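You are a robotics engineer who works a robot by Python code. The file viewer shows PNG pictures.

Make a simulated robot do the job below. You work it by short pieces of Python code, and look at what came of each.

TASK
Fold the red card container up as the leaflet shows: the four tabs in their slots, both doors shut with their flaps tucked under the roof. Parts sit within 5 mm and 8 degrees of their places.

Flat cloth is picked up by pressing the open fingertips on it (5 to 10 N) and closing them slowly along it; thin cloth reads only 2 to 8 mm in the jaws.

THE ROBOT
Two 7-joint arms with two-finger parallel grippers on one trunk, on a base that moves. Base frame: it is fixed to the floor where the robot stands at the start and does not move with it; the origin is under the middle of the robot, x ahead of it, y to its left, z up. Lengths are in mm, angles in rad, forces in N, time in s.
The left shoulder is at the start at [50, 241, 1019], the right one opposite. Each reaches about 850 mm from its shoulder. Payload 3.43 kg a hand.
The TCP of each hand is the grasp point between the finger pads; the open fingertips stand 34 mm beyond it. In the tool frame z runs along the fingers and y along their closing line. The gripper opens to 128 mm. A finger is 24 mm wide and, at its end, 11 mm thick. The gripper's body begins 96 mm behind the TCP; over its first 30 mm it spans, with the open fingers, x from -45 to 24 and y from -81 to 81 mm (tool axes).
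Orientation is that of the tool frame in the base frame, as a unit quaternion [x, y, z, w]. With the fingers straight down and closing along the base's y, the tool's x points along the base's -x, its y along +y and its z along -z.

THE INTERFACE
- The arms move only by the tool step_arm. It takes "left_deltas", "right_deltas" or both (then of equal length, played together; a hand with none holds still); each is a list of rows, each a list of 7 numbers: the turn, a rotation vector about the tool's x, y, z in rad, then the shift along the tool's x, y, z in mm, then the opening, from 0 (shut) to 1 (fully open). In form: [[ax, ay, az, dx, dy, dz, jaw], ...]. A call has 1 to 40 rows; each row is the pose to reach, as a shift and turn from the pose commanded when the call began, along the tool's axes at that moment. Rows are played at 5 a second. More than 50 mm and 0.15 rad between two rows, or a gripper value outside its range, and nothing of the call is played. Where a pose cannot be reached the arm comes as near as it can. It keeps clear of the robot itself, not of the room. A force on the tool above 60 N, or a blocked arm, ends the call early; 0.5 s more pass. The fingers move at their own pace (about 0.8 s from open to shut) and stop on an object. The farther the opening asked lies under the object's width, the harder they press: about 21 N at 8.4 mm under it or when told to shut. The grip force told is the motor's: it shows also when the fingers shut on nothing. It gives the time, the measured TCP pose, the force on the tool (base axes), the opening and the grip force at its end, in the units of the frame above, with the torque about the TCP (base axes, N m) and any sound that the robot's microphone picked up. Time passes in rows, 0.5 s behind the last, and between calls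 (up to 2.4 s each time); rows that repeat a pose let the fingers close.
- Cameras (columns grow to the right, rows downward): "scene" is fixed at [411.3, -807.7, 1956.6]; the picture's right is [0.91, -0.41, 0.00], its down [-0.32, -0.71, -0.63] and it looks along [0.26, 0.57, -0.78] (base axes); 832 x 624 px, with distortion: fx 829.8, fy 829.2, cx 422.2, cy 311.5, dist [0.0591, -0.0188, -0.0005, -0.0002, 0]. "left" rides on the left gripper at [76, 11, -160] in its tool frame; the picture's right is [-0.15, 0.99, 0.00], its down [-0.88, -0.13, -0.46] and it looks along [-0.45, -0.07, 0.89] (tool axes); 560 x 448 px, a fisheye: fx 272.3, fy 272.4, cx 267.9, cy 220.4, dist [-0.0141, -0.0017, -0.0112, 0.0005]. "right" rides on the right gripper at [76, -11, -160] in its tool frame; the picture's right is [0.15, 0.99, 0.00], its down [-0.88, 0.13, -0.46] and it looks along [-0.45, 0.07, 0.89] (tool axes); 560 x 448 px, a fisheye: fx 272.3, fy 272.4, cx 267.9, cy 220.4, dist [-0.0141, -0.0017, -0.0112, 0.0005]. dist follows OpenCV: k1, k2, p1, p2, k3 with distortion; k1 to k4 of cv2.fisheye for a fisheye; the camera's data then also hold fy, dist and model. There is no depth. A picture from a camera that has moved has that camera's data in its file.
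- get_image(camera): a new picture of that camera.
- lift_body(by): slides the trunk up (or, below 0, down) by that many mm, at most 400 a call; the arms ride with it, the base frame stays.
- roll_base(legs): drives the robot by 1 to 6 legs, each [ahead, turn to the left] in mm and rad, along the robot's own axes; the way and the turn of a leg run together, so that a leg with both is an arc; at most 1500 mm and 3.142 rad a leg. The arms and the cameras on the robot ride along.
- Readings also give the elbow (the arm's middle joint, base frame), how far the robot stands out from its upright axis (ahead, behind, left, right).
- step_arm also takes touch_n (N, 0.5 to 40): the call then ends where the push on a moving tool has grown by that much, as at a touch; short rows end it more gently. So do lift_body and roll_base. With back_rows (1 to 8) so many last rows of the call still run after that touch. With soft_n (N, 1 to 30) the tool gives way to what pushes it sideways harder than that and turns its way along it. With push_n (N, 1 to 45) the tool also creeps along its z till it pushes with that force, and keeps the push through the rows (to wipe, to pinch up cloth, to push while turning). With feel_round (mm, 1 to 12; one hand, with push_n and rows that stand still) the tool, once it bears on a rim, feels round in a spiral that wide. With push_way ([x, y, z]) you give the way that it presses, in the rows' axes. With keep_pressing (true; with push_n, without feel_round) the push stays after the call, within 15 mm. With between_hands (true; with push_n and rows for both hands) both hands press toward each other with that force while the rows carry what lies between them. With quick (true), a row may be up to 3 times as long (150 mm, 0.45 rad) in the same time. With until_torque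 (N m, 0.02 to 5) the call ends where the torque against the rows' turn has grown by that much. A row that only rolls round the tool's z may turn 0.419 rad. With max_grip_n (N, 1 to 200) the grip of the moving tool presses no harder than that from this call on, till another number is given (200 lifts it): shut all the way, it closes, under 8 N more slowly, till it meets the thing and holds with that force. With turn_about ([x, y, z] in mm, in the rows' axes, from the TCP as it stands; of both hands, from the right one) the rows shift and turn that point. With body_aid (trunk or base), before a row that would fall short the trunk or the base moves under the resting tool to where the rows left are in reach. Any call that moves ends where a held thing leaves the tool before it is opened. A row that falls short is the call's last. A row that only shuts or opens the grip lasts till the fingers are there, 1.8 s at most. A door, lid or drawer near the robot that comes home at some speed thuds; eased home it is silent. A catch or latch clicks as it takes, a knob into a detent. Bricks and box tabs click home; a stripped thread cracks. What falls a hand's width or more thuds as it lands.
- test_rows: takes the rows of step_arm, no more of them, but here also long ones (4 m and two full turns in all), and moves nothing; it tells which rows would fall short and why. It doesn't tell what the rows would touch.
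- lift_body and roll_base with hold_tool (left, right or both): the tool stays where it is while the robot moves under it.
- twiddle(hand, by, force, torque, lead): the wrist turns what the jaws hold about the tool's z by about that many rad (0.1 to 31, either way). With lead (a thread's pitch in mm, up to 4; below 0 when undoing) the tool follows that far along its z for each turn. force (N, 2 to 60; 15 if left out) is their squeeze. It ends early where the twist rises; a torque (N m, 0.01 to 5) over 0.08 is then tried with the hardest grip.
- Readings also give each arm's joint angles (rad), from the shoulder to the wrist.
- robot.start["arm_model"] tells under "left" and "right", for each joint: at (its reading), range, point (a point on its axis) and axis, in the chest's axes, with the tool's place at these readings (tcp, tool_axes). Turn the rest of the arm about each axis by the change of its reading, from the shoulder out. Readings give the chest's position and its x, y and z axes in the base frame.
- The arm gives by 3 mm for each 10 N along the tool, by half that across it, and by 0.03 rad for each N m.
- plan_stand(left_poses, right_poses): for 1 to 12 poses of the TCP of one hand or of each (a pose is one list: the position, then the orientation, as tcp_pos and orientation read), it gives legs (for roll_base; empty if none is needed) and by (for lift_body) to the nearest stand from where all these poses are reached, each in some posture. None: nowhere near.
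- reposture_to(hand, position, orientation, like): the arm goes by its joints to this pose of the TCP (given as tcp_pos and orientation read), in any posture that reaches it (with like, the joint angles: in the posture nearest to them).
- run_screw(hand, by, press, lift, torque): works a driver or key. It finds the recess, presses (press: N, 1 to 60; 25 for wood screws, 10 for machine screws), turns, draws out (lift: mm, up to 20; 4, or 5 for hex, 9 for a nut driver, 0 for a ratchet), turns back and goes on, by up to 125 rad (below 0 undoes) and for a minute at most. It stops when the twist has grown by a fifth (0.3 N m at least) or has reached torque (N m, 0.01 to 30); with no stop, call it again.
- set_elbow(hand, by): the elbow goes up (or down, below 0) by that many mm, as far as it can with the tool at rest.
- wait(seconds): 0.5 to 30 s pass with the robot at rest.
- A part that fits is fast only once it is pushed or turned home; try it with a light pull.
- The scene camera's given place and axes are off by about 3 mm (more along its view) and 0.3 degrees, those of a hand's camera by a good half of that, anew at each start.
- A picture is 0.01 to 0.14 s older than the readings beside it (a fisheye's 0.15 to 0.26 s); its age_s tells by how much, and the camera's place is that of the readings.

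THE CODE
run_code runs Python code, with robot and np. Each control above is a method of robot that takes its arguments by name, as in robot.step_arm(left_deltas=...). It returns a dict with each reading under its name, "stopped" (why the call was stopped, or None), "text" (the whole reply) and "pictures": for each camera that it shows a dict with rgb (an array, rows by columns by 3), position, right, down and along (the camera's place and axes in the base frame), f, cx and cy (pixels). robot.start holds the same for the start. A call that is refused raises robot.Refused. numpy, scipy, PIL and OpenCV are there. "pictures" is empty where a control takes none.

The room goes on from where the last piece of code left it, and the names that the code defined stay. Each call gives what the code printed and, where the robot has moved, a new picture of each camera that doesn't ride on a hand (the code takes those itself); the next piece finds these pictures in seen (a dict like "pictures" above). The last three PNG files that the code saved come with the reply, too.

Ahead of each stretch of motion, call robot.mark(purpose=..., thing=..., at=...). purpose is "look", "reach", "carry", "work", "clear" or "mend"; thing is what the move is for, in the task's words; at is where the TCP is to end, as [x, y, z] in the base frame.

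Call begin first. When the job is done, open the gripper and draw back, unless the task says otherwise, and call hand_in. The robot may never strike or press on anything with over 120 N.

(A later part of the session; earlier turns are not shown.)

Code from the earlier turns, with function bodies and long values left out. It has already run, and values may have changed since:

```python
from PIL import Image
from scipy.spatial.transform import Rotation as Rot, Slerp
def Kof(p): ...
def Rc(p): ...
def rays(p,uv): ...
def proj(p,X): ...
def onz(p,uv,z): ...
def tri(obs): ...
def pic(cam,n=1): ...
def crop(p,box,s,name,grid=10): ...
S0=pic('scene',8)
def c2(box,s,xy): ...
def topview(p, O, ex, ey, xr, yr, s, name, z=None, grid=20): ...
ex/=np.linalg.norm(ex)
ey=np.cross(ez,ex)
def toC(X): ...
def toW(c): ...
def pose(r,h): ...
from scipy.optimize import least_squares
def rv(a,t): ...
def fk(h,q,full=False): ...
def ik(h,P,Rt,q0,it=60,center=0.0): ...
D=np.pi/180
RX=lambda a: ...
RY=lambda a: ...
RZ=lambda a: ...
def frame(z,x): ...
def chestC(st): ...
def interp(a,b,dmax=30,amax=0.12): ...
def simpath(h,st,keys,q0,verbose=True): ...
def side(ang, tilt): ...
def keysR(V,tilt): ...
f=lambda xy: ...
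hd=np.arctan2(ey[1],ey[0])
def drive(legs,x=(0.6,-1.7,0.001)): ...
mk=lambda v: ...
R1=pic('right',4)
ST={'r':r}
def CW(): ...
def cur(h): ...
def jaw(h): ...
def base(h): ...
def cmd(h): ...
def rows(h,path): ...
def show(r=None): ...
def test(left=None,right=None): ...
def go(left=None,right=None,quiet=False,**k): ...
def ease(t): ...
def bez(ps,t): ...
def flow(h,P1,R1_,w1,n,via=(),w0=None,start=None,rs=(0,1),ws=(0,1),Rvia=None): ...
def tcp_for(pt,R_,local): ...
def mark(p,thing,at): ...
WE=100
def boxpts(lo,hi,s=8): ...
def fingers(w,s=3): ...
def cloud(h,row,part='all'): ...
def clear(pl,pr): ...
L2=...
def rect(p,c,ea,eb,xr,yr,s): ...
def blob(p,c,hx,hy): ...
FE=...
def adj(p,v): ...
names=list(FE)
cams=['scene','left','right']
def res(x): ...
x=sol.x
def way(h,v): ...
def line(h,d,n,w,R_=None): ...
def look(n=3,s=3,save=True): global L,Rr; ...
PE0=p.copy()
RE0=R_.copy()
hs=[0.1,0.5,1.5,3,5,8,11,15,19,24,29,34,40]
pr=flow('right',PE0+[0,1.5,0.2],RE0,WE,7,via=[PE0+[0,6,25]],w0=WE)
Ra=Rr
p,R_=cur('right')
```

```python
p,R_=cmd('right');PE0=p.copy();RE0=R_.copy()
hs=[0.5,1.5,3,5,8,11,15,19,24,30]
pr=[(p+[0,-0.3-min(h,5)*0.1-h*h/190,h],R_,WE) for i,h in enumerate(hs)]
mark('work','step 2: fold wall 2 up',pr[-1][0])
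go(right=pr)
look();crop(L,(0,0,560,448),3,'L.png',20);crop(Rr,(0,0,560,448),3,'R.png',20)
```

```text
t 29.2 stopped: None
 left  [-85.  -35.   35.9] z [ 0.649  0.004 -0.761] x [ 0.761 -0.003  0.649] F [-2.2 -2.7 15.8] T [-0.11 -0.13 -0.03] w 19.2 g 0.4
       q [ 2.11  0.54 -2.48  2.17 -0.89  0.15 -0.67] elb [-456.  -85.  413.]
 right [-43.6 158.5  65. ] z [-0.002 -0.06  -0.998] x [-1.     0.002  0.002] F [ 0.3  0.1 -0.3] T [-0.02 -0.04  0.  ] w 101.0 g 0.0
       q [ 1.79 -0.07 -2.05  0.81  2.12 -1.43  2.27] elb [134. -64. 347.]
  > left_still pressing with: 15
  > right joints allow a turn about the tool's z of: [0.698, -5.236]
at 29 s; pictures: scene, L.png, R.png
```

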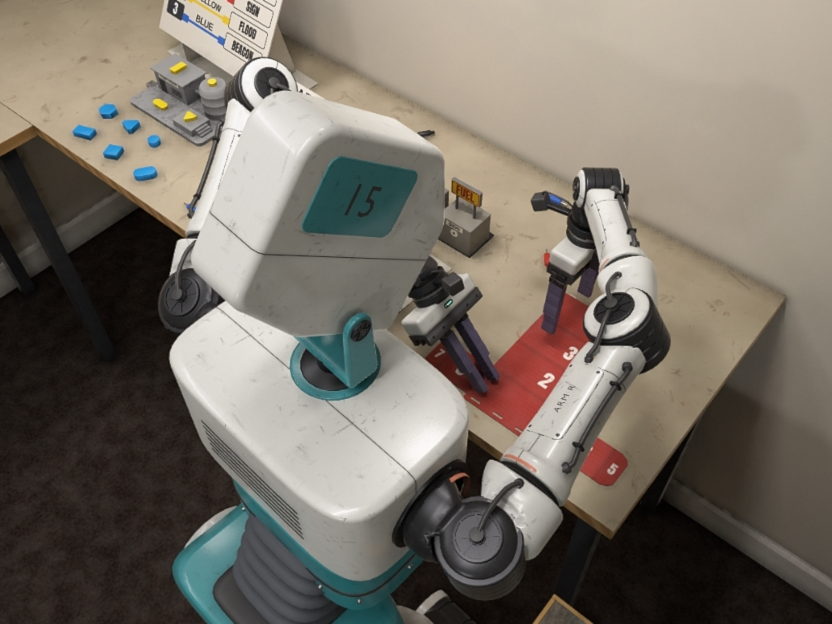

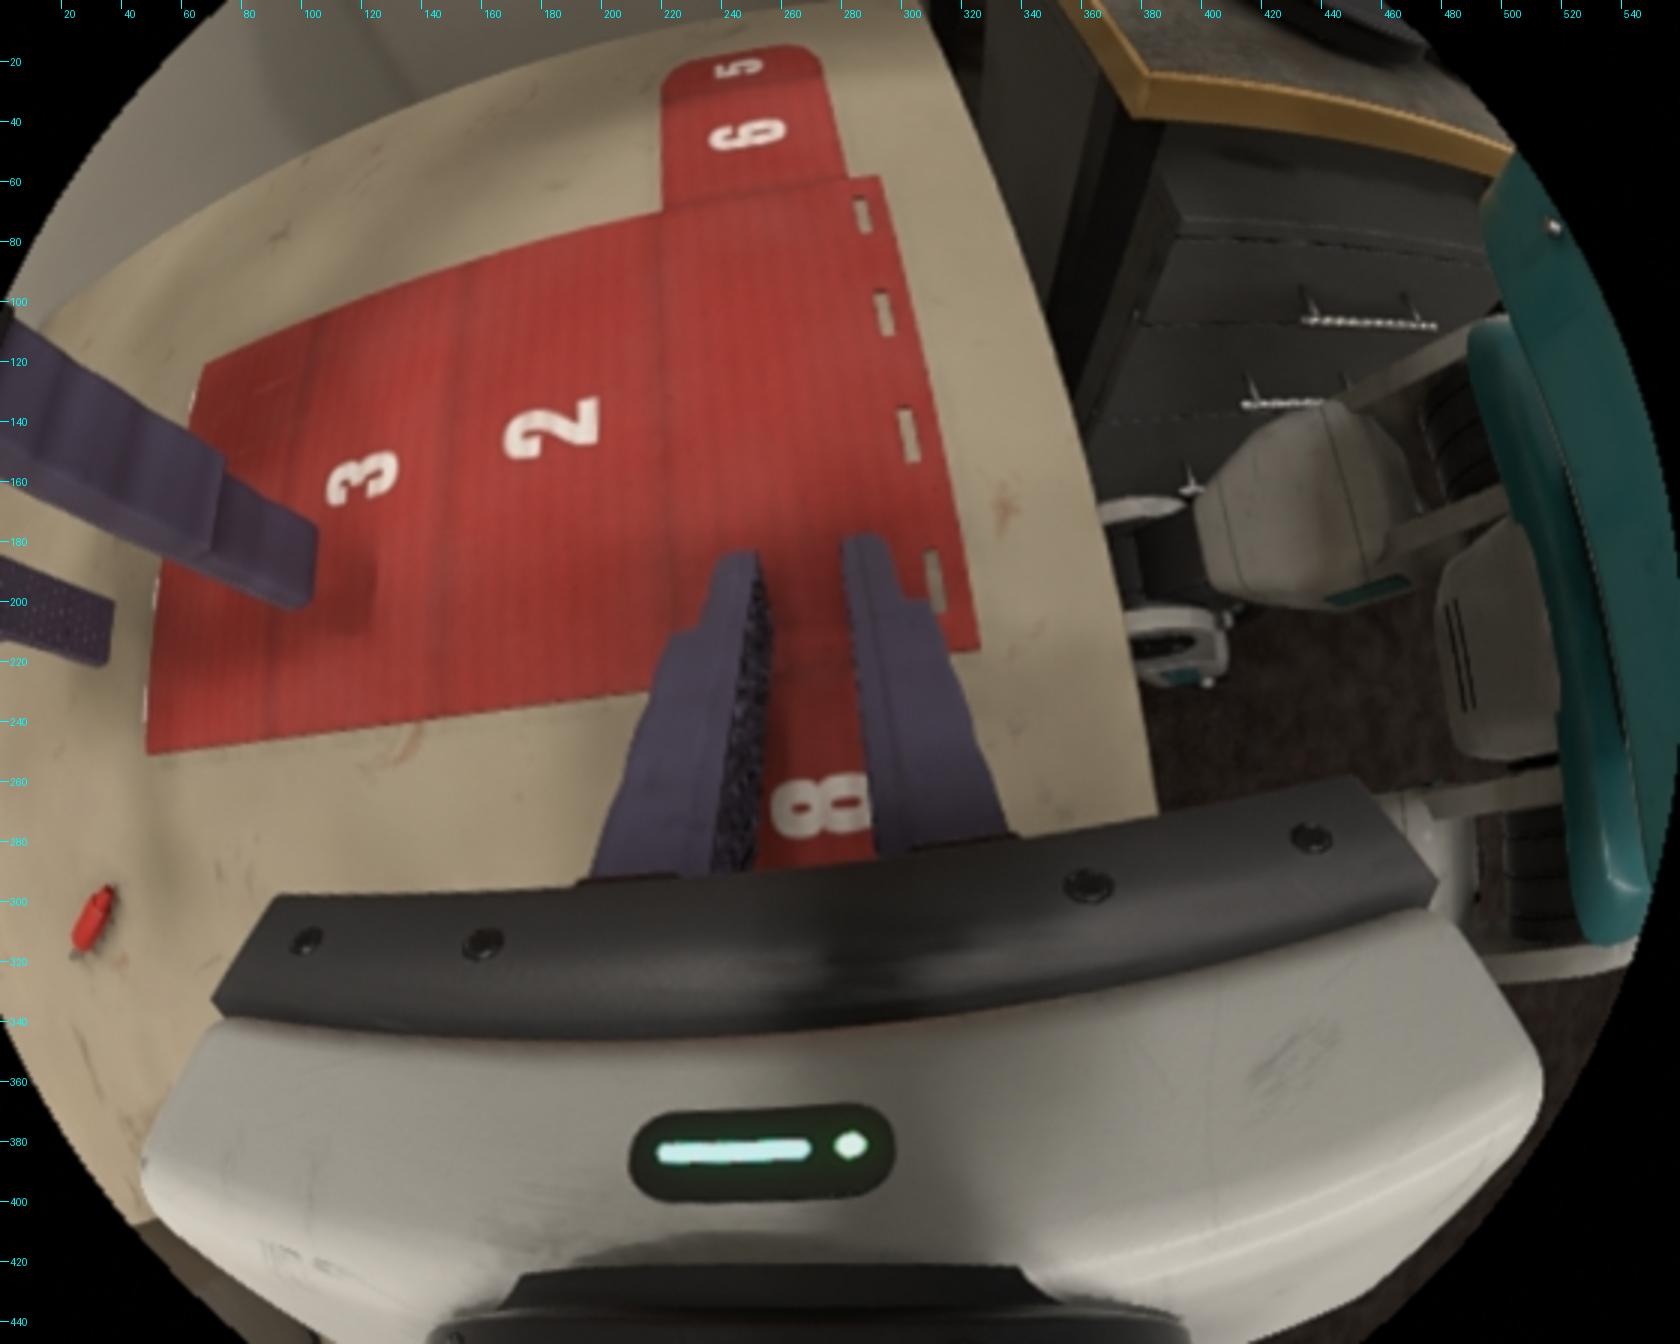

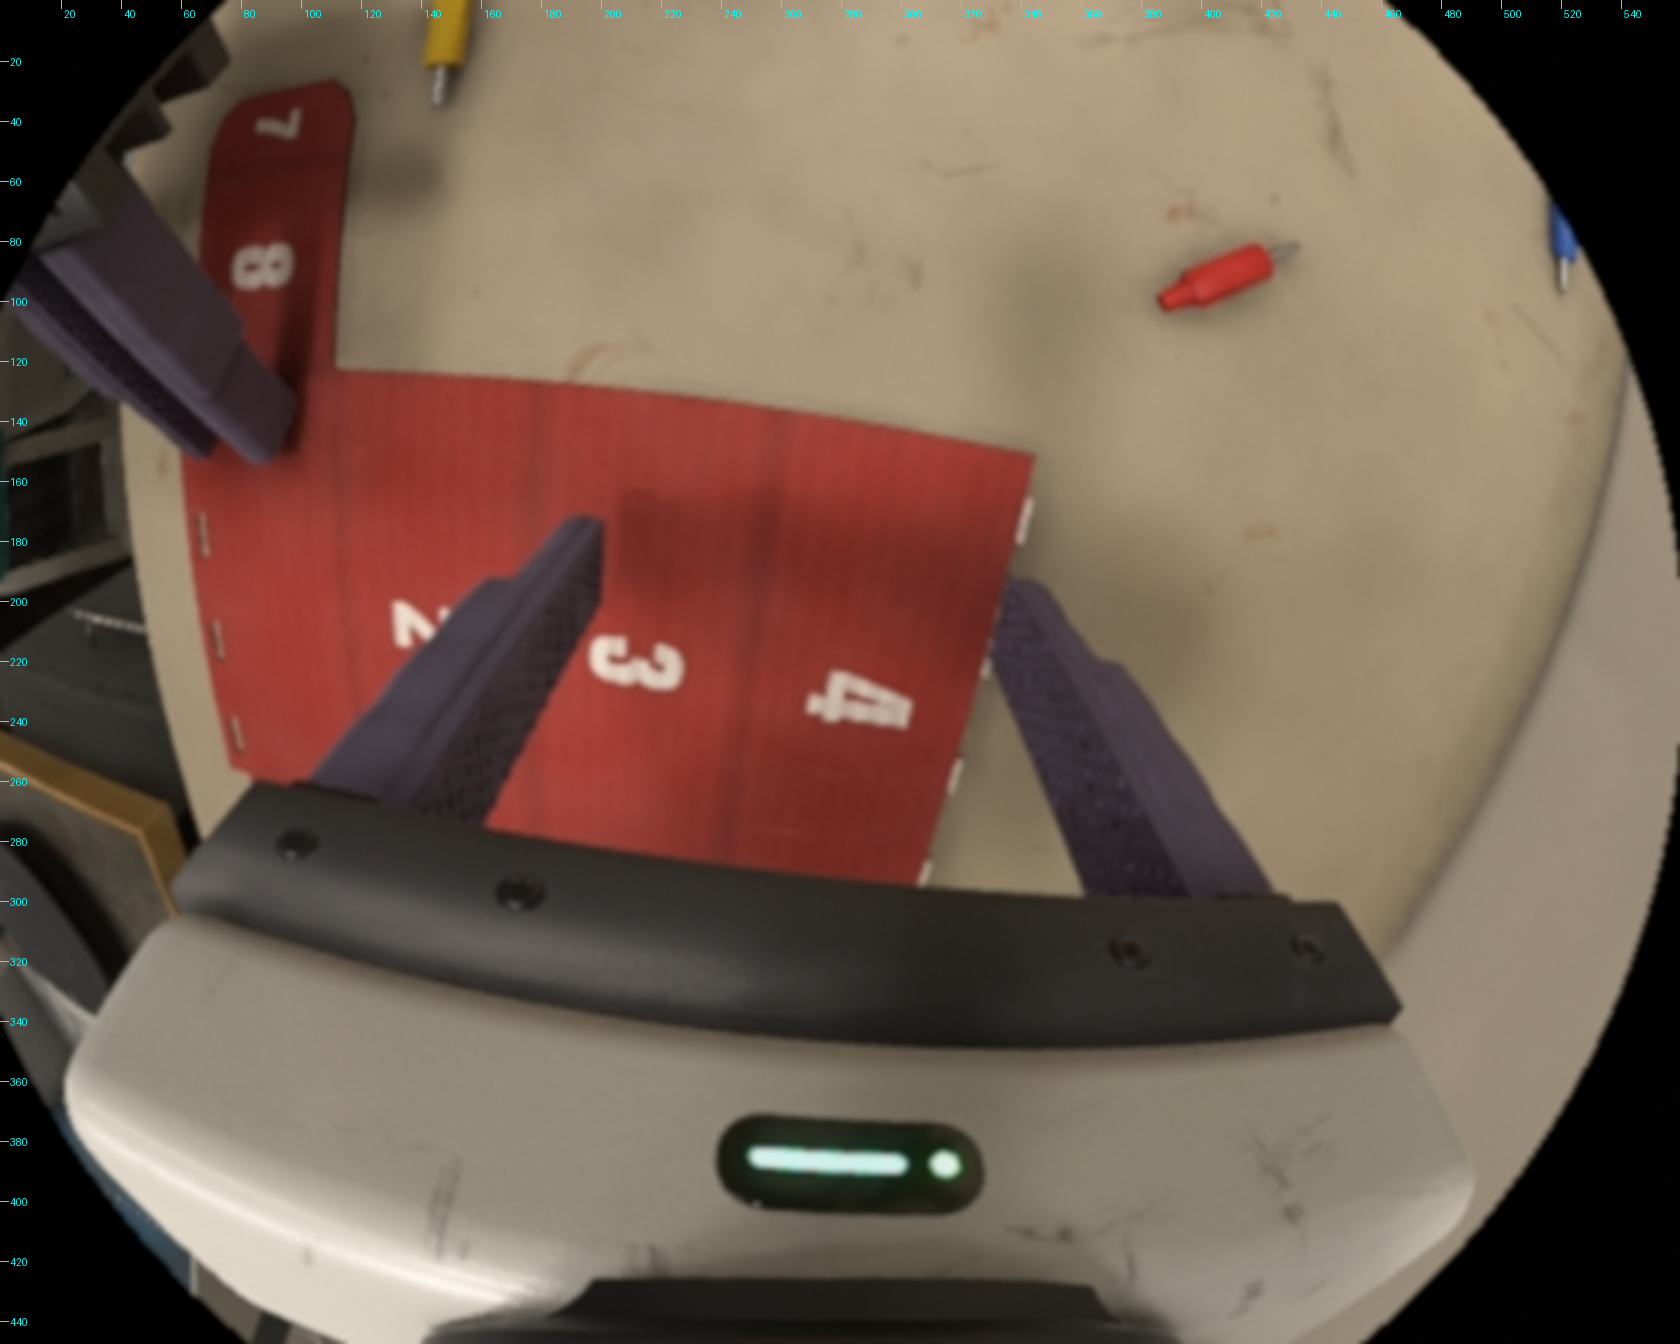

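```python
HIST=[('t2',L,Rr)]
def res2(x): return np.r_[res(x),(x[18]-2.2)/0.5]
sol=least_squares(res2,x,x_scale='jac');x=sol.x
CAL={c:x[6*i:6*i+6] for i,c in enumerate(cams)};FP={k:np.r_[x[19+2*i:21+2*i],x[18]] for i,k in enumerate(names)}
print(x[18],{k:v[:2].round(1).tolist() for k,v in FP.items()})
S=pic('scene',8)
Image.fromarray(np.hstack([crop(S0,(550,283,580,308),30,None,5),crop(S,(550,283,580,308),30,None,5)])).save('a.png')
La=adj(L,CAL['left']);Ra=adj(Rr,CAL['right'])
for k in ['2','3','s2','s3','6']: print('L',k,blob(La,FP[k],*FE[k][1:])[1]-FP[k])
for k in ['3','4','8']: print('R',k,blob(Ra,FP[k],*FE[k][1:])[1]-FP[k])
Oz=toW([0,0,x[18]])
Image.fromarray(np.hstack([topview(adj(L2,CAL['left']),Oz,ex,ey,(-100,100),(-20,230),4.5,None,grid=10),topview(La,Oz,ex,ey,(-100,100),(-20,230),4.5,None,grid=10)])).save('b.png')
```

```text
1.7910464417079741 {'2': [0.8, 36.6], '3': [1.0, 108.0], '4': [1.4, 179.4], '6': [120.6, -34.7], '8': [-120.0, -34.2], '5': [169.6, -34.0], '7': [-168.9, -32.7], 's1': [-65.5, -69.7], 's2': [-21.5, -69.8], 's3': [22.5, -69.7], 's4': [66.8, -69.6]}
L 2 [0.858 0.17  0.   ]
L 3 [ 0.897 -0.049  0.   ]
L s2 [0.587 0.621 0.   ]
L s3 [-0.037  0.657  0.   ]
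L 6 [-0.011  0.372  0.   ]
R 3 [-0.472 -2.44   0.   ]
R 4 [-0.366 -2.061  0.   ]
R 8 [-0.37  -1.673  0.   ]
at 29 s; pictures: a.png, b.png
```

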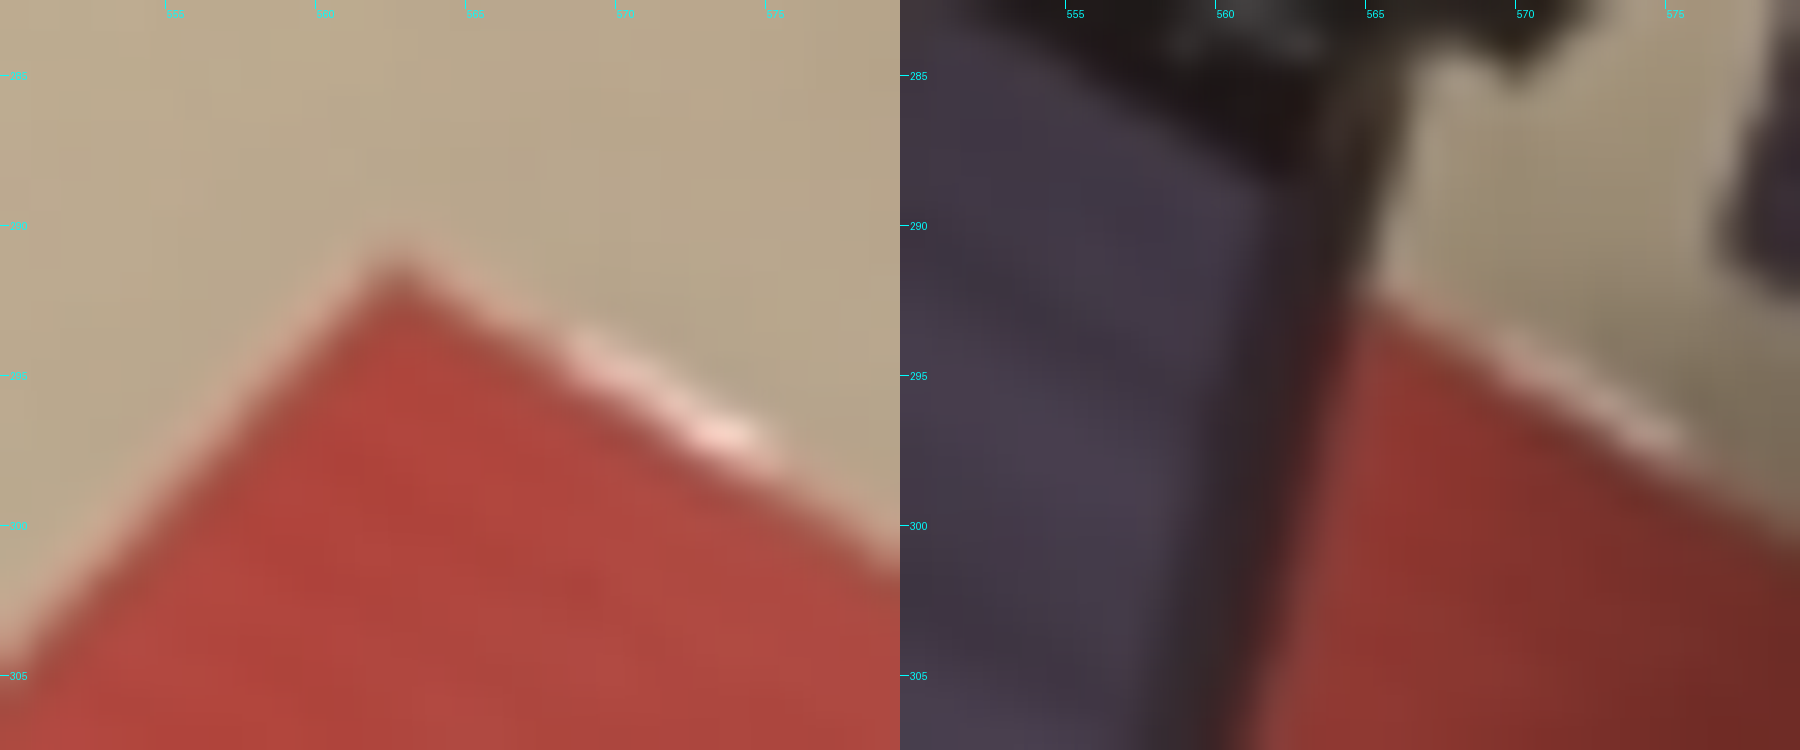

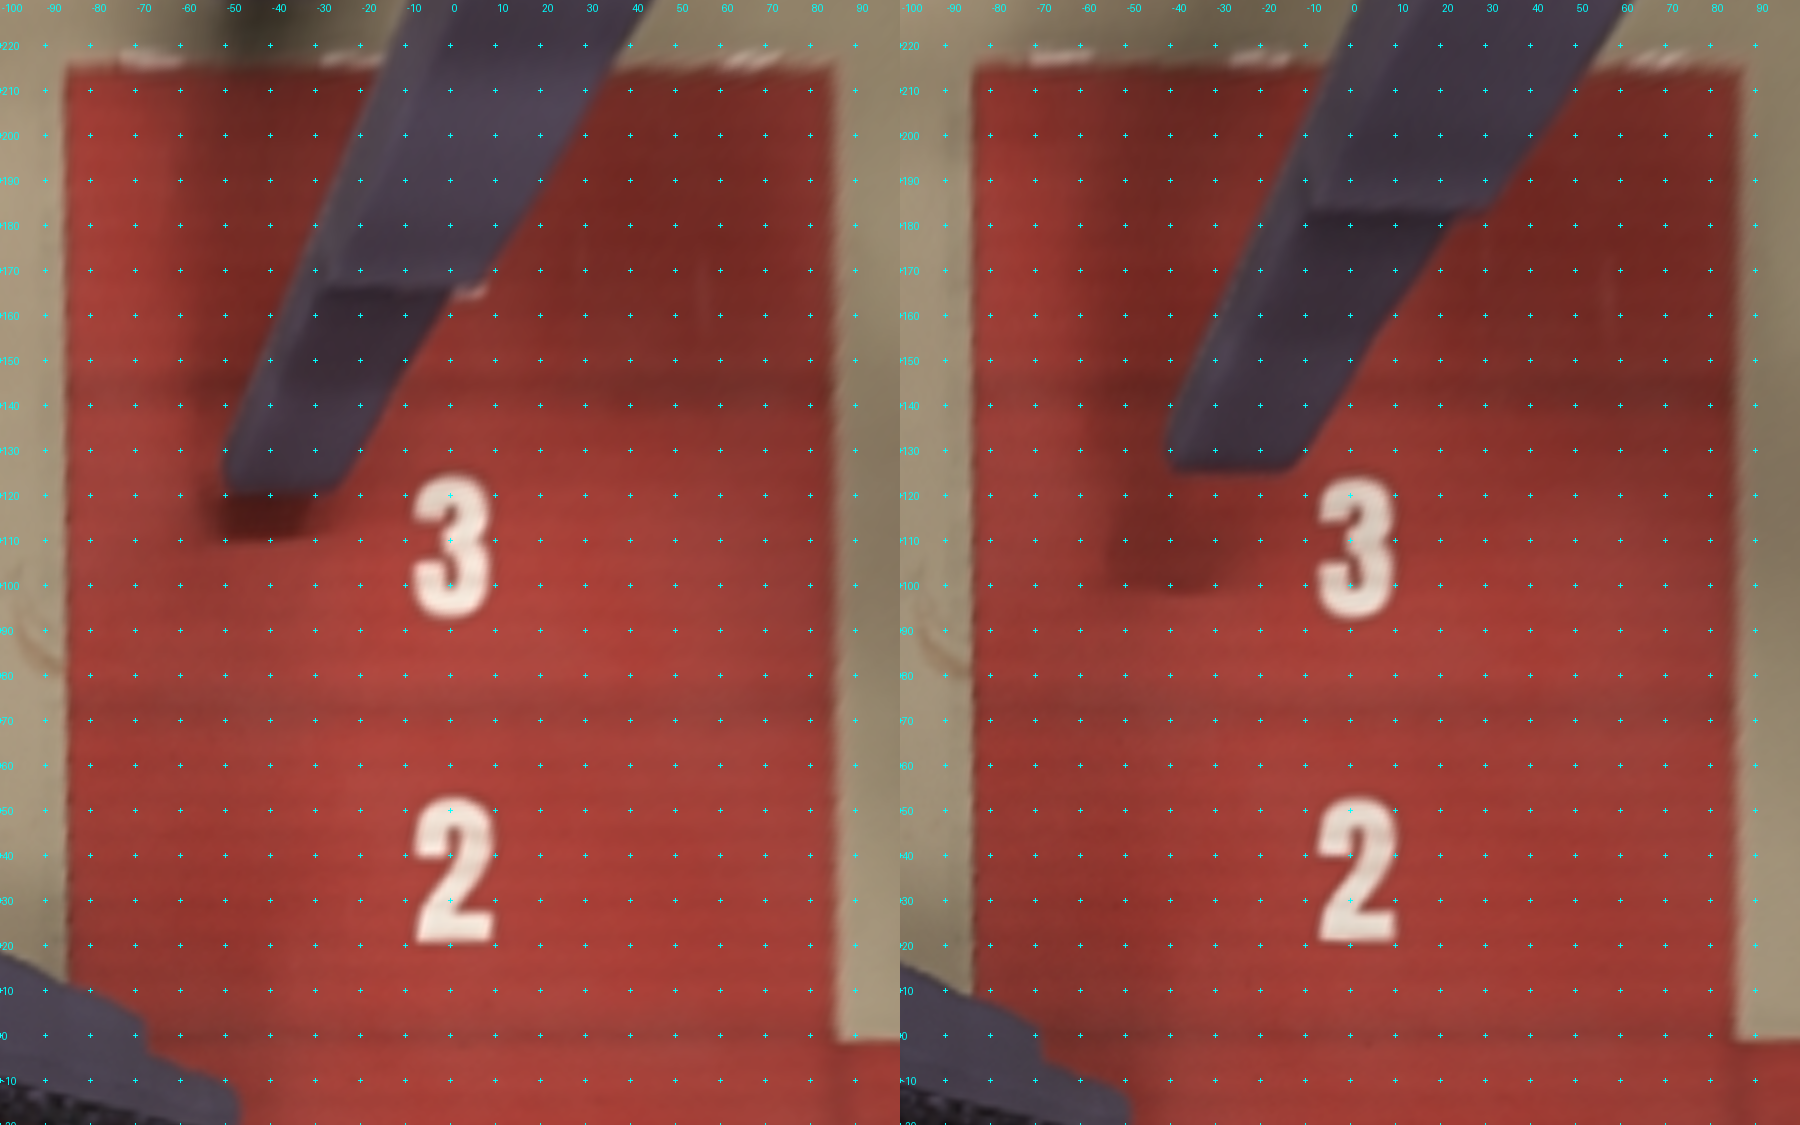

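```python
a=topview(adj(R1,CAL['right']),toW([0,0,-0.5]),ex,ey,(150,300),(-150,250),3,None,grid=10);b=topview(adj(S0,CAL['scene']),toW([0,0,-0.5]),ex,ey,(150,300),(-150,250),3,None,grid=10);c=topview(La,toW([0,0,-0.5]),ex,ey,(150,300),(-150,250),3,None,grid=10)
Image.fromarray(np.hstack([a,b,c])).save('a.png')
r=ST['r'];cp=toC(r['chest position']);st=(cp[0],cp[1],(r['robot x, y, heading'][2]-hd)/D,r['chest position'][2]);print(st)
L2_,L3_,L4_=72.0,71.5,70.0;H12=np.array([0,0.3,0.8])
def chain(a,b,c):
    d=lambda t:np.array([0,np.cos(t*D),np.sin(t*D)])
    h23=H12+L2_*d(a);h34=h23+L3_*d(a+b);return h23,h34,h34+L4_*d(a+b+c)
def grip4(a,b,c,T,tilt=20,s=40,xin=62):
    h23,h34,tip=chain(a,b,c);t=a+b+c;R_=side(t,tilt);pt=h34+(tip-h34)*s/L4_+[xin,0,0]
    return T[0]@(pt-34*R_[:,2])+T[1],T[0]@R_
piv=np.array([-72,-35,0.])
def Tof(yaw,dx,dy): return RZ(yaw),piv-RZ(yaw)@piv+[dx,dy,0]
seq=[(0,0,0),(22,0,0),(45,0,0),(68,0,0),(90,0,0),(110,0,0),(95,45,10),(80,90,10),(70,110,20),(70,90,65),(70,90,110),(90,90,90)]
for yaw,dx in((-15,127),(-25,100)):
    T=Tof(yaw,dx,0);print(yaw,grip4(0,0,0,T)[0])
    simpath('right',st,[(str(s_),*grip4(*s_,T)) for s_ in seq],[1,1,-1.5,1.2,0.3,1.2,2.5])
```

```text
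(np.float64(-87.52041469541591), np.float64(-401.5722783900006), np.float64(-3.6969186049064895), 1107.7)
-15 [268.915 122.161   0.8  ]
(0, 0, 0) err   0.0 marg 0.52 q [ 0.91  1.05 -1.55  1.04  0.34  1.15  2.42] elb [ 424. -250.  183.]
(22, 0, 0) err   0.0 marg 0.76 q [ 0.89  1.15 -1.45  1.2   0.37  1.17  2.08] elb [ 438. -271.  198.]
(45, 0, 0) err   0.0 marg 0.78 q [ 0.83  1.26 -1.35  1.38  0.39  1.23  1.71] elb [ 451. -300.  215.]
(68, 0, 0) err   0.0 marg 0.70 q [ 0.76  1.38 -1.29  1.55  0.41  1.31  1.3 ] elb [ 460. -329.  235.]
(90, 0, 0) err   0.0 marg 0.60 q [ 0.69  1.48 -1.28  1.69  0.38  1.41  0.88] elb [ 465. -352.  255.]
(110, 0, 0) err   0.0 marg 0.52 q [ 0.63  1.55 -1.3   1.79  0.29  1.49  0.48] elb [ 467. -367.  269.]
(95, 45, 10) err   0.0 marg 0.47 q [ 0.65  1.52 -1.26  1.75  0.06  1.53 -0.12] elb [ 466. -362.  264.]
(80, 90, 10) err   0.0 marg 0.48 q [ 0.64  1.48 -1.25  1.7  -0.12  1.48 -0.59] elb [ 465. -354.  253.]
(70, 110, 20) err   0.0 marg 0.55 q [ 0.64  1.46 -1.22  1.67 -0.21  1.42 -0.88] elb [ 464. -350.  250.]
(70, 90, 65) err   0.0 marg 0.63 q [ 0.66  1.56 -1.18  1.78 -0.25  1.28 -1.21] elb [ 467. -368.  276.]
(70, 90, 110) err   0.0 marg 0.58 q [ 0.67  1.69 -1.23  1.93 -0.18  0.98 -2.02] elb [ 465. -393.  306.]
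(90, 90, 90) err   0.0 marg 0.53 q [ 0.63  1.73 -1.31  1.98 -0.14  0.94 -2.16] elb [ 464. -400.  314.]
-25 [265.956  82.628   0.8  ]
(0, 0, 0) err   0.0 marg 0.57 q [ 0.74  1.25 -1.48  1.42  0.56  0.92  2.15] elb [ 449. -306.  203.]
(22, 0, 0) err   0.0 marg 0.97 q [ 0.7   1.34 -1.38  1.55  0.6   0.97  1.79] elb [ 457. -325.  221.]
(45, 0, 0) err   0.0 marg 0.81 q [ 0.66  1.44 -1.32  1.7   0.63  1.05  1.4 ] elb [ 463. -347.  244.]
(68, 0, 0) err   0.0 marg 0.66 q [ 0.62  1.55 -1.31  1.86  0.62  1.15  0.98] elb [ 466. -367.  269.]
(90, 0, 0) err   0.0 marg 0.53 q [ 0.59  1.63 -1.34  1.98  0.55  1.24  0.57] elb [ 467. -382.  289.]
(110, 0, 0) err   0.0 marg 0.45 q [ 0.55  1.67 -1.39  2.06  0.43  1.29  0.18] elb [ 466. -390.  299.]
(95, 45, 10) err   0.0 marg 0.47 q [ 0.59  1.66 -1.38  2.03  0.19  1.28 -0.36] elb [ 466. -388.  296.]
(80, 90, 10) err   0.0 marg 0.51 q [ 0.6   1.62 -1.38  1.98  0.03  1.19 -0.79] elb [ 467. -382.  286.]
(70, 110, 20) err   0.0 marg 0.54 q [ 0.62  1.61 -1.37  1.96 -0.05  1.11 -1.06] elb [ 467. -380.  284.]
(70, 90, 65) err   0.0 marg 0.44 q [ 0.67  1.72 -1.34  2.08 -0.1   0.97 -1.36] elb [ 464. -400.  312.]
(70, 90, 110) err   0.0 marg 0.30 q [ 0.8   1.83 -1.5   2.22 -0.04  0.68 -2.17] elb [ 458. -428.  330.]
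(90, 90, 90) err   0.0 marg 0.25 q [ 0.79  1.83 -1.62  2.26  0.01  0.64 -2.33] elb [ 457. -431.  330.]
at 29 s; pictures: a.png
```

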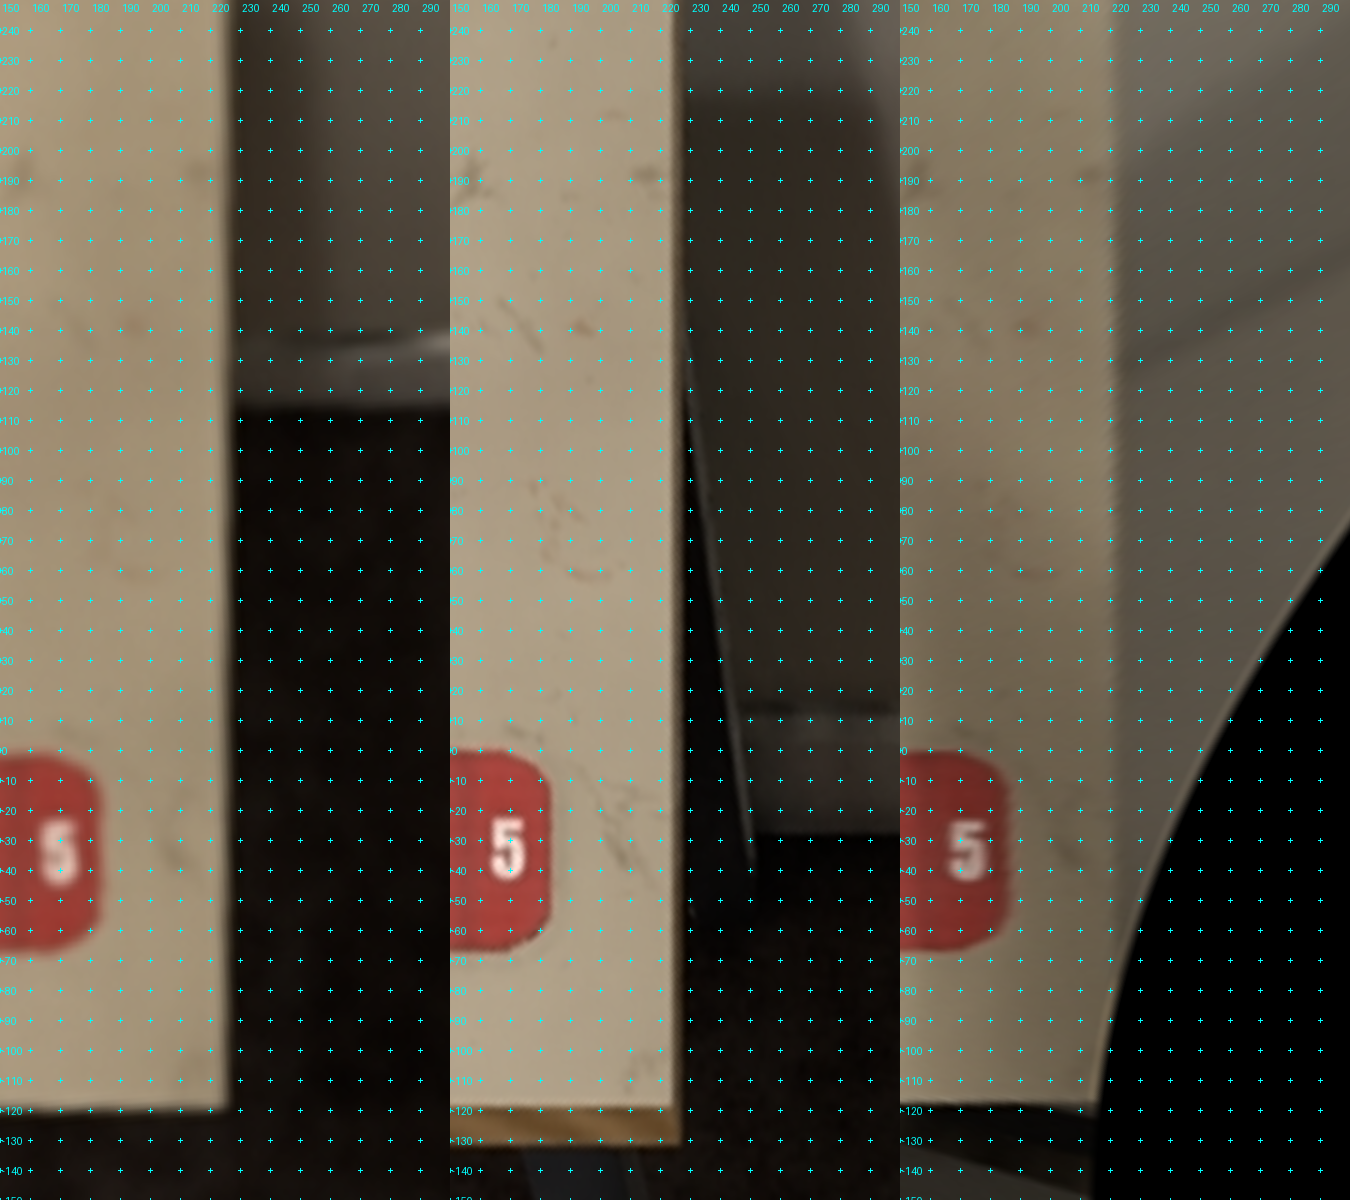

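```python
T=Tof(-15,127,0)
Pg,Rg=grip4(0,0,0,T);Ppre=Pg-45*Rg[:,2]
def chest():
    r=ST['r'];return toC(r['chest position']),CW().T@np.array(r['chest axes']).T
def fkC(h,q):
    c,Rch=chest();p,R_=fk(h,q);return c+Rch@p,Rch@R_
def ikC(h,P_,R_,q0,center=0.15,it=40):
    c,Rch=chest();return ik(h,Rch.T@(P_-c),Rch.T@R_,q0,it,center)
def qnow(h): return np.array(ST['r'][h+'_joint angles'])
q0=qnow('right');q1=ikC('right',Ppre,Rg,[0.91,1.05,-1.55,1.04,0.34,1.15,2.42])[0];print(q1,fkC('right',q0)[0],cur('right')[0])
n=22;pr=[];e0=cmd('right')[0]-fkC('right',q0)[0]
for i in range(1,n+1):
    t=0.7*ease(i/n)+0.3*i/n;p,R_=fkC('right',q0+(q1-q0)*t);pr.append((p+e0*(1-t),Rot.from_matrix(R_).as_matrix(),WE+(30-WE)*t));print(p.round(),R_[:,2].round(2))
pr[-1]=(Ppre,Rg,30)
o=clear(None,pr)
def steps(path,h):
    a=[cmd(h)]+list(path);return max(np.linalg.norm(p[0]-q[0]) for p,q in zip(a,a[1:])),max(np.linalg.norm(Rot.from_matrix(p[1].T@q[1]).as_rotvec()) for p,q in zip(a,a[1:]))
print(steps(pr,'right'))
test(right=pr+[(*grip4(*s_,T),30) for s_ in seq])
```

```text
[ 0.883  1.108 -1.572  1.     0.355  1.259  2.416] [-43.623 159.074  65.554] [-43.636 158.535  65.   ]
[-39. 171.  59.] [-0.02 -0.02 -1.  ]
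[-32. 188.  50.] [-0.05  0.03 -1.  ]
[-22. 209.  40.] [-0.08  0.1  -0.99]
[ -9. 233.  29.] [-0.11  0.19 -0.98]
[  8. 260.  18.] [-0.14  0.28 -0.95]
[ 30. 287.   8.] [-0.17  0.39 -0.91]
[ 56. 313.   0.] [-0.19  0.5  -0.85]
[ 85. 335.  -5.] [-0.2   0.61 -0.77]
[116. 351.  -9.] [-0.22  0.7  -0.68]
[148. 360.  -9.] [-0.23  0.79 -0.57]
[179. 361.  -8.] [-0.26  0.85 -0.47]
[207. 354.  -5.] [-0.29  0.89 -0.36]
[230. 338.  -2.] [-0.34  0.9  -0.26]
[250. 316.   1.] [-0.4   0.9  -0.17]
[265. 288.   3.] [-0.46  0.88 -0.11]
[276. 256.   4.] [-0.53  0.84 -0.06]
[284. 223.   4.] [-0.6   0.8  -0.03]
[291. 191.   3.] [-0.67  0.75 -0.01]
[296. 160.   2.] [-0.72  0.69 -0.  ]
[300. 134.   2.] [-0.76  0.65  0.  ]
[303. 112.   1.] [-0.8  0.6  0. ]
[306.  96.   1.] [-0.82  0.57  0.  ]
clear hh,leafL,leafR,bodyL,bodyR,zL,zR [ 89.1  36.5 146.8  85.7 -44.9   2.1 -65.8] [ 0  0  0  0 12  0  8]
(np.float64(37.193445073772885), np.float64(0.13545647717646564))
TEST right hand would fall short: row 28 (row 28: joint 4 at its end (1 is at the shoulder); short by 49.0 mm and 4.782 rad; another posture of the arm reaches the last pose; with body_aid the robot looks for a place from which the rows are in reach)
at 29 s; pictures: scene
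```

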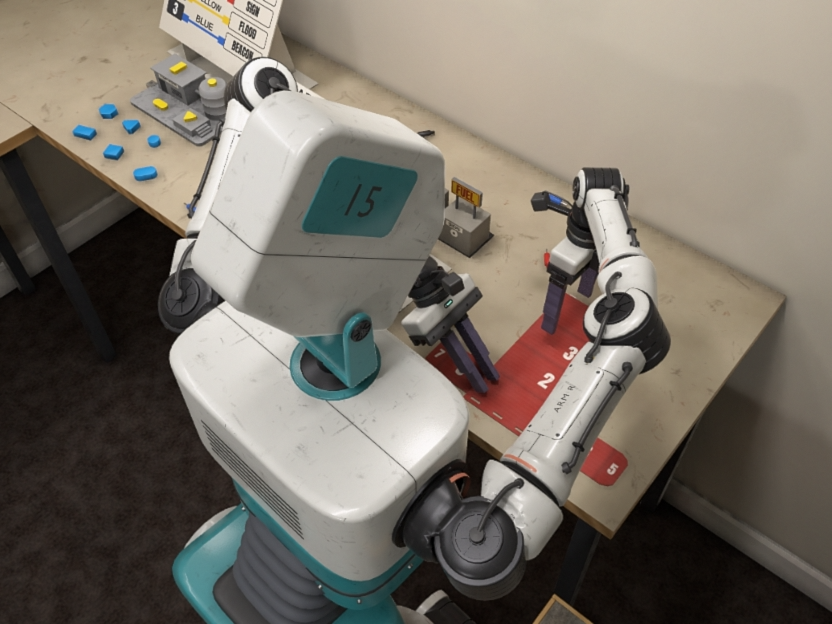

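```python
def rows(h,path):
    p0,R0_=base(h);out=[];prev=np.zeros(3)
    for P_,R_,w in path:
        v=Rot.from_matrix(R0_.T@CW()@R_).as_rotvec();a=np.linalg.norm(v)
        if a>1e-6:
            v2=v*(1-2*np.pi/a)
            if np.linalg.norm(v2-prev)<np.linalg.norm(v-prev):v=v2
        prev=v
        out.append([float(u) for u in np.r_[v,R0_.T@(toW(P_)-p0),np.clip(w/128,0,1)]])
    return out
from scipy.optimize import minimize
CORN=np.array([[a,b,c] for a in(-24,24) for b in(-81,81) for c in(-152,-96)]+[[a,b,34] for a in(-12,12) for b in(-45,45)]+[[a,b,c] for a in(62,102) for b in(-33,33) for c in(-200,-152)]+[[a,b,-272] for a in(-38,38) for b in(-38,38)],float)
def cost(qm):
    ps=[];c=0
    for t in np.linspace(0,1,17):
        p,R_=fkC('right',bez([q0,qm,q1],t));ps.append(p);C_=CORN@R_.T+p
        d=np.maximum(C_[:,2],C_[:,0]-226).min();c+=max(0,min(40,25+100*t)-d)**2*0.3
    return np.linalg.norm(np.diff(ps,axis=0),axis=1).sum()+c+40*np.sum((qm-(q0+q1)/2)**2)
sm=minimize(cost,(q0+q1)/2+[0.4,0,0,0.5,0,0,0],method='BFGS',options=dict(maxiter=60));qm=sm.x;print(qm,sm.fun)
n=22;pr=[]
for i in range(1,n+1):
    t=0.7*ease(i/n)+0.3*i/n;p,R_=fkC('right',bez([q0,qm,q1],t));pr.append((p+e0*(1-t),Rot.from_matrix(R_).as_matrix(),WE+(30-WE)*min(1,t*2)));print(p.round(),R_[:,2].round(2),bez([q0,qm,q1],t).round(2))
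pr[-1]=(Ppre,Rg,30)
o=clear(None,pr);print(steps(pr,'right'))
test(right=pr+[(*grip4(*s_,T),30) for s_ in seq])
```

```text
[ 2.139  1.08  -2.115  1.885  1.48  -0.607  2.281] 693.8189957584465
[-30. 167.  68.] [-0.   -0.03 -1.  ] [ 1.8  -0.03 -2.05  0.84  2.1  -1.4   2.27]
[-12. 178.  70.] [-0.01  0.01 -1.  ] [ 1.82  0.03 -2.05  0.89  2.07 -1.36  2.27]
[ 11. 191.  73.] [-0.01  0.07 -1.  ] [ 1.83  0.09 -2.06  0.95  2.03 -1.31  2.28]
[ 35. 205.  77.] [-0.03  0.14 -0.99] [ 1.85  0.17 -2.06  1.02  1.97 -1.24  2.28]
[ 61. 220.  81.] [-0.05  0.22 -0.97] [ 1.86  0.26 -2.05  1.09  1.91 -1.15  2.28]
[ 86. 235.  85.] [-0.08  0.31 -0.95] [ 1.87  0.35 -2.05  1.16  1.84 -1.06  2.28]
[111. 251.  91.] [-0.11  0.41 -0.9 ] [ 1.86  0.45 -2.04  1.23  1.76 -0.94  2.29]
[133. 266.  97.] [-0.15  0.52 -0.84] [ 1.85  0.54 -2.03  1.29  1.67 -0.81  2.29]
[154. 281. 105.] [-0.2   0.62 -0.76] [ 1.83  0.63 -2.01  1.34  1.57 -0.67  2.3 ]
[175. 293. 114.] [-0.24  0.72 -0.65] [ 1.79  0.72 -1.99  1.37  1.47 -0.51  2.3 ]
[195. 302. 124.] [-0.28  0.8  -0.53] [ 1.74  0.8  -1.96  1.39  1.36 -0.35  2.31]
[214. 305. 132.] [-0.32  0.86 -0.41] [ 1.67  0.87 -1.93  1.4   1.24 -0.17  2.32]
[233. 303. 136.] [-0.36  0.89 -0.28] [ 1.6   0.93 -1.89  1.39  1.13  0.01  2.33]
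[250. 293. 136.] [-0.41  0.9  -0.17] [ 1.51  0.98 -1.85  1.36  1.01  0.19  2.34]
[264. 277. 129.] [-0.46  0.88 -0.08] [ 1.42  1.02 -1.81  1.32  0.9   0.37  2.36]
[275. 255. 115.] [-0.52  0.85 -0.02] [ 1.33  1.05 -1.77  1.28  0.79  0.55  2.37]
[283. 228.  96.] [-0.59  0.81  0.02] [ 1.23  1.07 -1.72  1.23  0.69  0.71  2.38]
[290. 199.  74.] [-0.65  0.76  0.03] [ 1.14  1.09 -1.68  1.17  0.6   0.86  2.39]
[295. 169.  51.] [-0.71  0.7   0.03] [ 1.06  1.1  -1.65  1.12  0.52  0.99  2.4 ]
[299. 140.  30.] [-0.76  0.65  0.02] [ 0.98  1.1  -1.62  1.07  0.45  1.11  2.41]
[303. 115.  13.] [-0.79  0.61  0.01] [ 0.93  1.11 -1.59  1.03  0.39  1.2   2.41]
[306.  96.   1.] [-0.82  0.57  0.  ] [ 0.88  1.11 -1.57  1.    0.36  1.26  2.42]
clear hh,leafL,leafR,bodyL,bodyR,zL,zR [ 97.2  36.5 150.6  85.7 102.5   2.1  33.8] [ 0  0  0  0 11  0  0]
(np.float64(38.121521010211715), np.float64(0.15169122824538853))
TEST every row is in reach
at 29 s; pictures: scene
```

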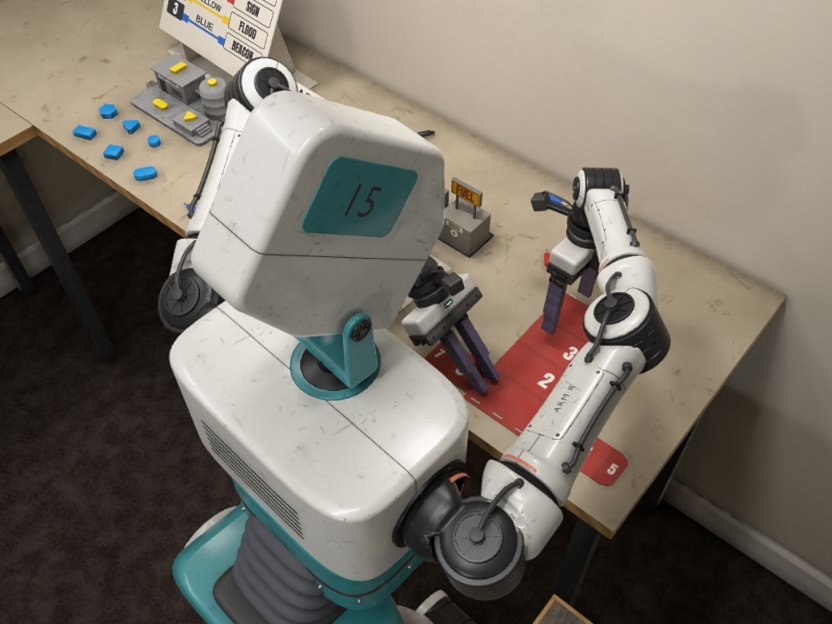

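```python
n=24;pr=[]
for i in range(1,n+1):
    t=0.7*ease(i/n)+0.3*i/n;p,R_=fkC('right',bez([q0,qm,q1],t));pr.append((p+e0*(1-t),Rot.from_matrix(R_).as_matrix(),WE+(30-WE)*min(1,t*2)))
pr[-1]=(Ppre,Rg,30)
mark('reach','wall 4 at the table edge',Ppre)
r=go(right=pr)
if not r['stopped']:
    p,R_=cmd('left');pl=[];n=16
    for i in range(1,n+1):
        t=0.8*ease(i/n)+0.2*i/n;Ti=Tof(-15*t,127*t,0);pl.append((Ti[0]@p+Ti[1]+[0,0,1.2],Ti[0]@R_,20))
    clear(pl,None);t_=test(left=pl)
    if 'every row' in t_['text']:
        mark('carry','slide the red card over the table edge',pl[-1][0])
        go(left=pl,push_n=8,push_way=way('left',[0,0,-1]),keep_pressing=True)
look();crop(L,(0,0,560,448),3,'L.png',20);crop(Rr,(0,0,560,448),3,'R.png',20)
```

```text
t 35.2 stopped: None
 left  [-84.8 -34.9  35.9] z [ 0.649  0.004 -0.761] x [ 0.761 -0.003  0.649] F [-2.2 -2.  14.8] T [-0.1  -0.13 -0.01] w 19.2 g 0.0
       q [ 2.11  0.53 -2.48  2.17 -0.89  0.15 -0.67] elb [-456.  -85.  413.]
 right [306.   99.2  -2.1] z [-0.825  0.566 -0.002] x [-0.566 -0.825  0.007] F [ 0.6 -0.2  0.1] T [-0.    0.01 -0.01] w 30.2 g 0.1
       q [ 1.16  1.06 -2.07  0.97  0.64  1.34  2.31] elb [ 428. -234.  213.]
  > left_still pressing with: 15
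  > right joints allow a turn about the tool's z of: [0.698, -5.585]
clear hh,leafL,leafR,bodyL,bodyR,zL,zR [231.5  37.6 565.1  86.9 999.    3.3 999. ] [15  0  0  0  0  0  0]
TEST every row is in reach
t 38.8 stopped: None
 left  [ 40.2 -31.1  34.5] z [ 0.628 -0.164 -0.761] x [ 0.736 -0.192  0.649] F [-4.2  0.3  8.5] T [-0.03  0.    0.01] w 19.2 g 0.1
       q [ 1.85  0.25 -2.13  1.79 -0.83  0.43 -0.79] elb [-367.  -36.  361.]
 right [306.   99.5  -2.2] z [-0.824  0.567 -0.005] x [-0.567 -0.824  0.008] F [ 0.2 -0.1 -0.7] T [ 0.01 -0.02  0.  ] w 30.2 g 0.2
       q [ 1.16  1.06 -2.07  0.97  0.64  1.34  2.31] elb [ 428. -234.  213.]
  > left_still pressing with: 8
  > left joints allow a turn about the tool's z of: [2.443, -5.061]
at 39 s; pictures: scene, L.png, R.png
```

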